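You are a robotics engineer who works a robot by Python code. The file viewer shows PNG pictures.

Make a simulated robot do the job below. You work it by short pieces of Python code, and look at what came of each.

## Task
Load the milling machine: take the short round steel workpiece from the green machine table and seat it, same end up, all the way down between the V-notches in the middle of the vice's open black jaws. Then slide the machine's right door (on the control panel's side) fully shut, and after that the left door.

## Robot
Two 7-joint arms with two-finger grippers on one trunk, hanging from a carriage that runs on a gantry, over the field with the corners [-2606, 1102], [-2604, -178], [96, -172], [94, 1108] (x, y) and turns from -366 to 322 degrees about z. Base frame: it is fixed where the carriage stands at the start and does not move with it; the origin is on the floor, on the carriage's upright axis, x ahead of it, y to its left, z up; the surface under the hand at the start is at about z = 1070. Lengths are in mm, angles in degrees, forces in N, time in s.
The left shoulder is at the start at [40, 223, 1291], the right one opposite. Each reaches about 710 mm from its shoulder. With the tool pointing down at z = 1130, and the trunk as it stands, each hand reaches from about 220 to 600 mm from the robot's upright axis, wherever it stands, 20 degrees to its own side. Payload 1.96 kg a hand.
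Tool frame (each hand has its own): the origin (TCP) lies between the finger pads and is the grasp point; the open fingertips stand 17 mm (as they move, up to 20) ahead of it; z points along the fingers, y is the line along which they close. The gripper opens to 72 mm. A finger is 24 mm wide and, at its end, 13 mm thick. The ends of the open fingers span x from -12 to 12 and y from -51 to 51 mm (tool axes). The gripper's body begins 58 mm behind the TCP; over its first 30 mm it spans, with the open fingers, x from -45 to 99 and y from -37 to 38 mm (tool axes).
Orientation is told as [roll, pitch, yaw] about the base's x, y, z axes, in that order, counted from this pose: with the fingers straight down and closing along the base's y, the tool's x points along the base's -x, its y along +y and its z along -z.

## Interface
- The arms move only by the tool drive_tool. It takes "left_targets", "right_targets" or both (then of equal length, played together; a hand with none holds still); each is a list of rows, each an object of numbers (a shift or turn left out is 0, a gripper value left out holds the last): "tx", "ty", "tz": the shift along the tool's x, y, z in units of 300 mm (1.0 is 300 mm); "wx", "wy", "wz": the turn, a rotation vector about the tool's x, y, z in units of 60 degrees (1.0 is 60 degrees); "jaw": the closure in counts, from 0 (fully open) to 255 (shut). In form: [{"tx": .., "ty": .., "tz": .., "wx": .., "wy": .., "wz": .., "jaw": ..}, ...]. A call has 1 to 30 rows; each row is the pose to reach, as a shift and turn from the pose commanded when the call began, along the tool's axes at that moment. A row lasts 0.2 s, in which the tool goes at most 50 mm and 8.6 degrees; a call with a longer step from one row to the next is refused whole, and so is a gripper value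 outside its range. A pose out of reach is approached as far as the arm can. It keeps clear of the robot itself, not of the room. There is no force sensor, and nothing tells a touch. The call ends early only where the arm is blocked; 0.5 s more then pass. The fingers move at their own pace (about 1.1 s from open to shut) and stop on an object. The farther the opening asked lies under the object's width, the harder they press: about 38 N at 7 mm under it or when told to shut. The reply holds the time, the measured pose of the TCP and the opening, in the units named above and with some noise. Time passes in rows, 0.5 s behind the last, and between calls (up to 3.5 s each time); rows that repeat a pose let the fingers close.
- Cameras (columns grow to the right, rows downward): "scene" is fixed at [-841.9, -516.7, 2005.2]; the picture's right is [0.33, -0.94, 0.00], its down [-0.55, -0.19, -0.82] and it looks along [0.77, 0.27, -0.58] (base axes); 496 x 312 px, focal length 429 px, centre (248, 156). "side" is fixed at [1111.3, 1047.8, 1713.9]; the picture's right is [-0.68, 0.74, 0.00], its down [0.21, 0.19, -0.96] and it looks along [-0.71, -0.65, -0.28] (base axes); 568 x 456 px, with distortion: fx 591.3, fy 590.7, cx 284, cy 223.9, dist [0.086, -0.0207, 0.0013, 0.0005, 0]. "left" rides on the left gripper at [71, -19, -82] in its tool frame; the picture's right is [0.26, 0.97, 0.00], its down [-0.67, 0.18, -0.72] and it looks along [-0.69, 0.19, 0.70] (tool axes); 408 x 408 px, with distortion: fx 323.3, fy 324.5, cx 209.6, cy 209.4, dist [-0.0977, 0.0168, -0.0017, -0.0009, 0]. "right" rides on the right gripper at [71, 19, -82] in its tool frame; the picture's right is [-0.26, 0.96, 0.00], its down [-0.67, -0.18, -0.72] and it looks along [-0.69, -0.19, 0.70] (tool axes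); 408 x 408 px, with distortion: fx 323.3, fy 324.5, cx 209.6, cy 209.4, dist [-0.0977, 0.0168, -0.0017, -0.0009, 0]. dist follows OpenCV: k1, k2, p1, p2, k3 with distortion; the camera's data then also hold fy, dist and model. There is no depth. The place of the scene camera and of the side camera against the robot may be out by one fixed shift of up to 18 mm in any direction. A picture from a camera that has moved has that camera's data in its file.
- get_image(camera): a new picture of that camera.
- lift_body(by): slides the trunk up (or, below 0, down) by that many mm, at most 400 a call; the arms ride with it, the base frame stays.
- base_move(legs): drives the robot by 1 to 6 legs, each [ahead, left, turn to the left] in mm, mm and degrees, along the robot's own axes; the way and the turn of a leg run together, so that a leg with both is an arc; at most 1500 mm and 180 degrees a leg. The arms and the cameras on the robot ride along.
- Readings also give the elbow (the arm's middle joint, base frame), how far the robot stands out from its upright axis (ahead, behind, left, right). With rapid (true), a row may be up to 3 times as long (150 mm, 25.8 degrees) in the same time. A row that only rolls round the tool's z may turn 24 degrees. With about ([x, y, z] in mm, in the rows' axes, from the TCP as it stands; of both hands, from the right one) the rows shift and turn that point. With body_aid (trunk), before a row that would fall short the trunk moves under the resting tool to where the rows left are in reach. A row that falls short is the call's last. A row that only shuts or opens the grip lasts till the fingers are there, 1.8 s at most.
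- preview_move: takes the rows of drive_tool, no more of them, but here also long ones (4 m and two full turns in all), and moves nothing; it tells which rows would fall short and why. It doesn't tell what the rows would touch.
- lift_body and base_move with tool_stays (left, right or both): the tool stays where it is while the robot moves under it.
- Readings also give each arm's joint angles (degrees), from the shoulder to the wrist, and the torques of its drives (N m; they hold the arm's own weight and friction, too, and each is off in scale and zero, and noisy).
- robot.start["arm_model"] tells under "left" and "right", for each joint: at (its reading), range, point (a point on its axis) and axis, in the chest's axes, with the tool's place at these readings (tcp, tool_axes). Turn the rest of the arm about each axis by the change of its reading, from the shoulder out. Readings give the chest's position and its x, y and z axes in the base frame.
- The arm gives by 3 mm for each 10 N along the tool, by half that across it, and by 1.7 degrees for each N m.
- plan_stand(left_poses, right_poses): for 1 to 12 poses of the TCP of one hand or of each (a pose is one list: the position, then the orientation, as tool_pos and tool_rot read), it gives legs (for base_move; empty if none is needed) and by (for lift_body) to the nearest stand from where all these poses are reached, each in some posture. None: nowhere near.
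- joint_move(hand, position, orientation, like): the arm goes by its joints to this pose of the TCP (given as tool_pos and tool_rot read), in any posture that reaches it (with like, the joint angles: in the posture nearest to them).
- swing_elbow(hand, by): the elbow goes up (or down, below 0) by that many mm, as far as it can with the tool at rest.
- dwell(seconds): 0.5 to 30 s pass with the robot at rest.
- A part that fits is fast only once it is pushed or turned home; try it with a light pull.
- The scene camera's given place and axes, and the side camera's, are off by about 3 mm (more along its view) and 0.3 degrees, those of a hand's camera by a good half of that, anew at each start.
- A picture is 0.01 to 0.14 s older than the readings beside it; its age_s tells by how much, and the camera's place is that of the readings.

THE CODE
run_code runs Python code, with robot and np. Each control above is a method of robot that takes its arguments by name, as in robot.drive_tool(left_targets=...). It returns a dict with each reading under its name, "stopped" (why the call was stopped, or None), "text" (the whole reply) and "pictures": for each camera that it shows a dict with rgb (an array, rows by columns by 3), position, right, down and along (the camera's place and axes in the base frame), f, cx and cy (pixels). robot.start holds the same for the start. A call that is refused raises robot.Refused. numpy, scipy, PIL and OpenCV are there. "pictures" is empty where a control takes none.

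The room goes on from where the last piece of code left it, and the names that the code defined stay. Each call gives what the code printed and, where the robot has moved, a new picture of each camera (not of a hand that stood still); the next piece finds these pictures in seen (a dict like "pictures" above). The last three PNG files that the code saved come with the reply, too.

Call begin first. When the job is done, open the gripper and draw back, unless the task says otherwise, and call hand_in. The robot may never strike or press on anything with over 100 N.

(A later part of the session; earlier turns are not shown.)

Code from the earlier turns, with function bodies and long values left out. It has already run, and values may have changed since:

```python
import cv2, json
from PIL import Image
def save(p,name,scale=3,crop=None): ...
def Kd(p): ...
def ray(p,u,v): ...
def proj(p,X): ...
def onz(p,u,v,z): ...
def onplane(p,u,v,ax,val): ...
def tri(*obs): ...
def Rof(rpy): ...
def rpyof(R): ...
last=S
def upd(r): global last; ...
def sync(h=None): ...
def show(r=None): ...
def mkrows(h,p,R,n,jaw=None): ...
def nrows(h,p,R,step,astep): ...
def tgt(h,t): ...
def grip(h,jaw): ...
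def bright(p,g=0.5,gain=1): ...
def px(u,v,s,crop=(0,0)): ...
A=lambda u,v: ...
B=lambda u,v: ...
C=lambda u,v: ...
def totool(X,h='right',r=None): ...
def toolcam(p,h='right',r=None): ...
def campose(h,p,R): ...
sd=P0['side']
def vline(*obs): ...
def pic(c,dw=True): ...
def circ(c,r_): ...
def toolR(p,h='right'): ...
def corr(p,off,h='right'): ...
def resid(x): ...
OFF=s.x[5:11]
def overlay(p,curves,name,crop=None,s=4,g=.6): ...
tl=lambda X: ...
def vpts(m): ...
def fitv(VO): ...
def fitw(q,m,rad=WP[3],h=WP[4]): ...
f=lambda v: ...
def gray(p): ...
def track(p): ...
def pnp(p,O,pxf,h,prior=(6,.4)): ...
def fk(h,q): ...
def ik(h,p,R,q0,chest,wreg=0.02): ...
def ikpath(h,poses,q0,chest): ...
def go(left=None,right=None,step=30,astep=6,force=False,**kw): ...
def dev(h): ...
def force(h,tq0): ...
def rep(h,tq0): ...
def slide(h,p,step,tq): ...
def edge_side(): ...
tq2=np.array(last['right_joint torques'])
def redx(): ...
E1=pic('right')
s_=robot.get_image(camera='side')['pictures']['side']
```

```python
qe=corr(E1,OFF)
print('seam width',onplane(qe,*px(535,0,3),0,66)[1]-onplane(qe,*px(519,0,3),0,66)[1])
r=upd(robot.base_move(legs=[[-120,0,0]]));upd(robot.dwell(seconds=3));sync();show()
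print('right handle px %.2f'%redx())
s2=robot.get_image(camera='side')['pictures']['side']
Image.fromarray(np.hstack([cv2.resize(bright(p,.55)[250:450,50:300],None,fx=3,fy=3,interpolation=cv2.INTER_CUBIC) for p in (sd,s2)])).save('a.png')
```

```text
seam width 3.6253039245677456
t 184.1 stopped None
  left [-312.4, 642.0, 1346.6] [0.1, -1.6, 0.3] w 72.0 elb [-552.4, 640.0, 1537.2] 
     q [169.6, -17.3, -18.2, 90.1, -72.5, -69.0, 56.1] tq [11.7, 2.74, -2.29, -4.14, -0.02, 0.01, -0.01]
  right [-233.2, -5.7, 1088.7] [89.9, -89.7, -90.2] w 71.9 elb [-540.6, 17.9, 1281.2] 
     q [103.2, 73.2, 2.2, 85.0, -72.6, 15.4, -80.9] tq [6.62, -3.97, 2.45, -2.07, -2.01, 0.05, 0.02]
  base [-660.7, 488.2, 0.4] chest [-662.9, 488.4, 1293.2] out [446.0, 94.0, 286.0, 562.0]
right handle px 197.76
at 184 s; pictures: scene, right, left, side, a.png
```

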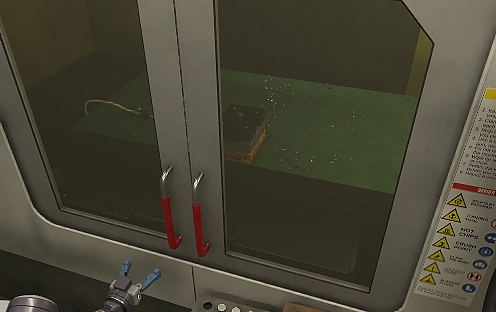

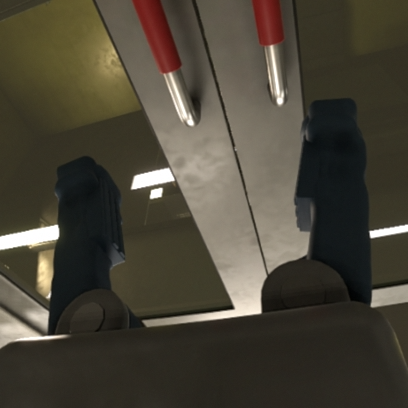

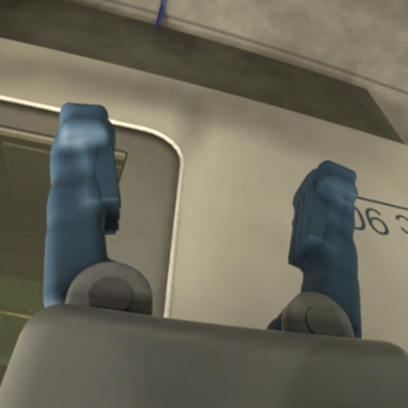

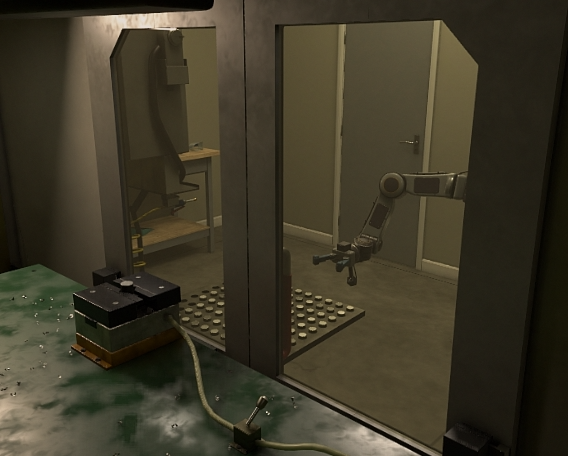

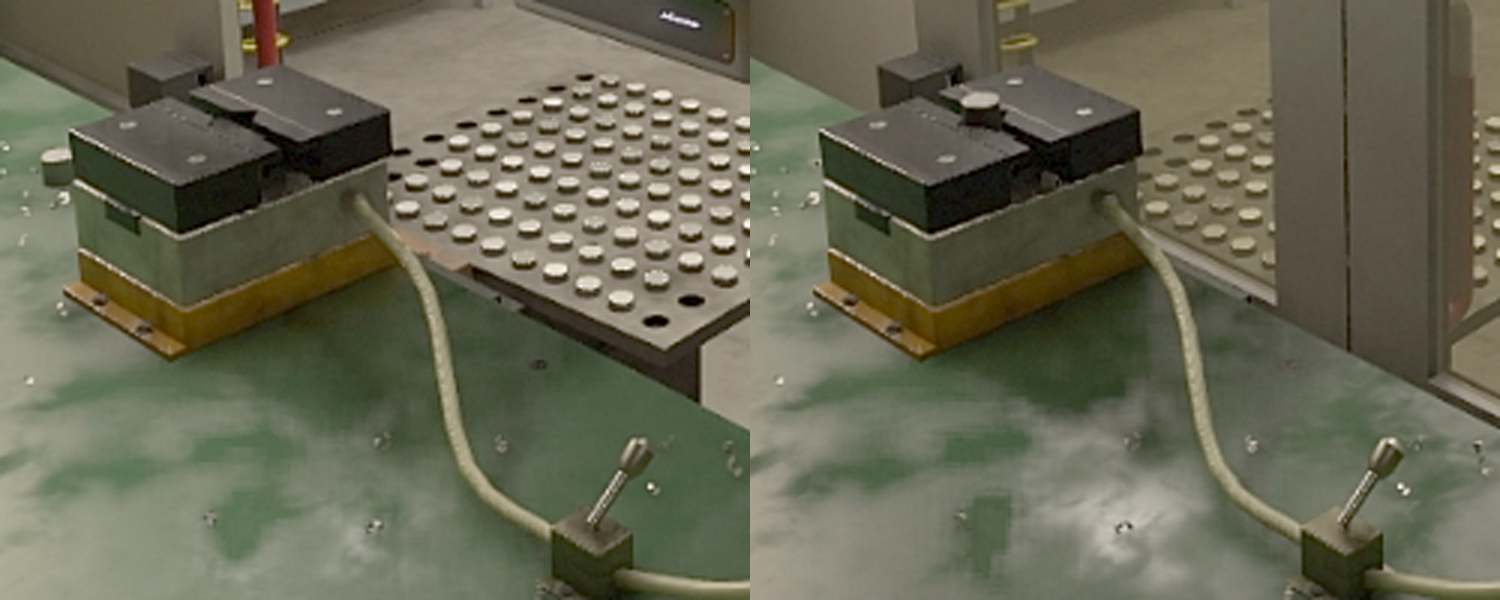

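Request:
hand_in()

```text
Handed in.
```

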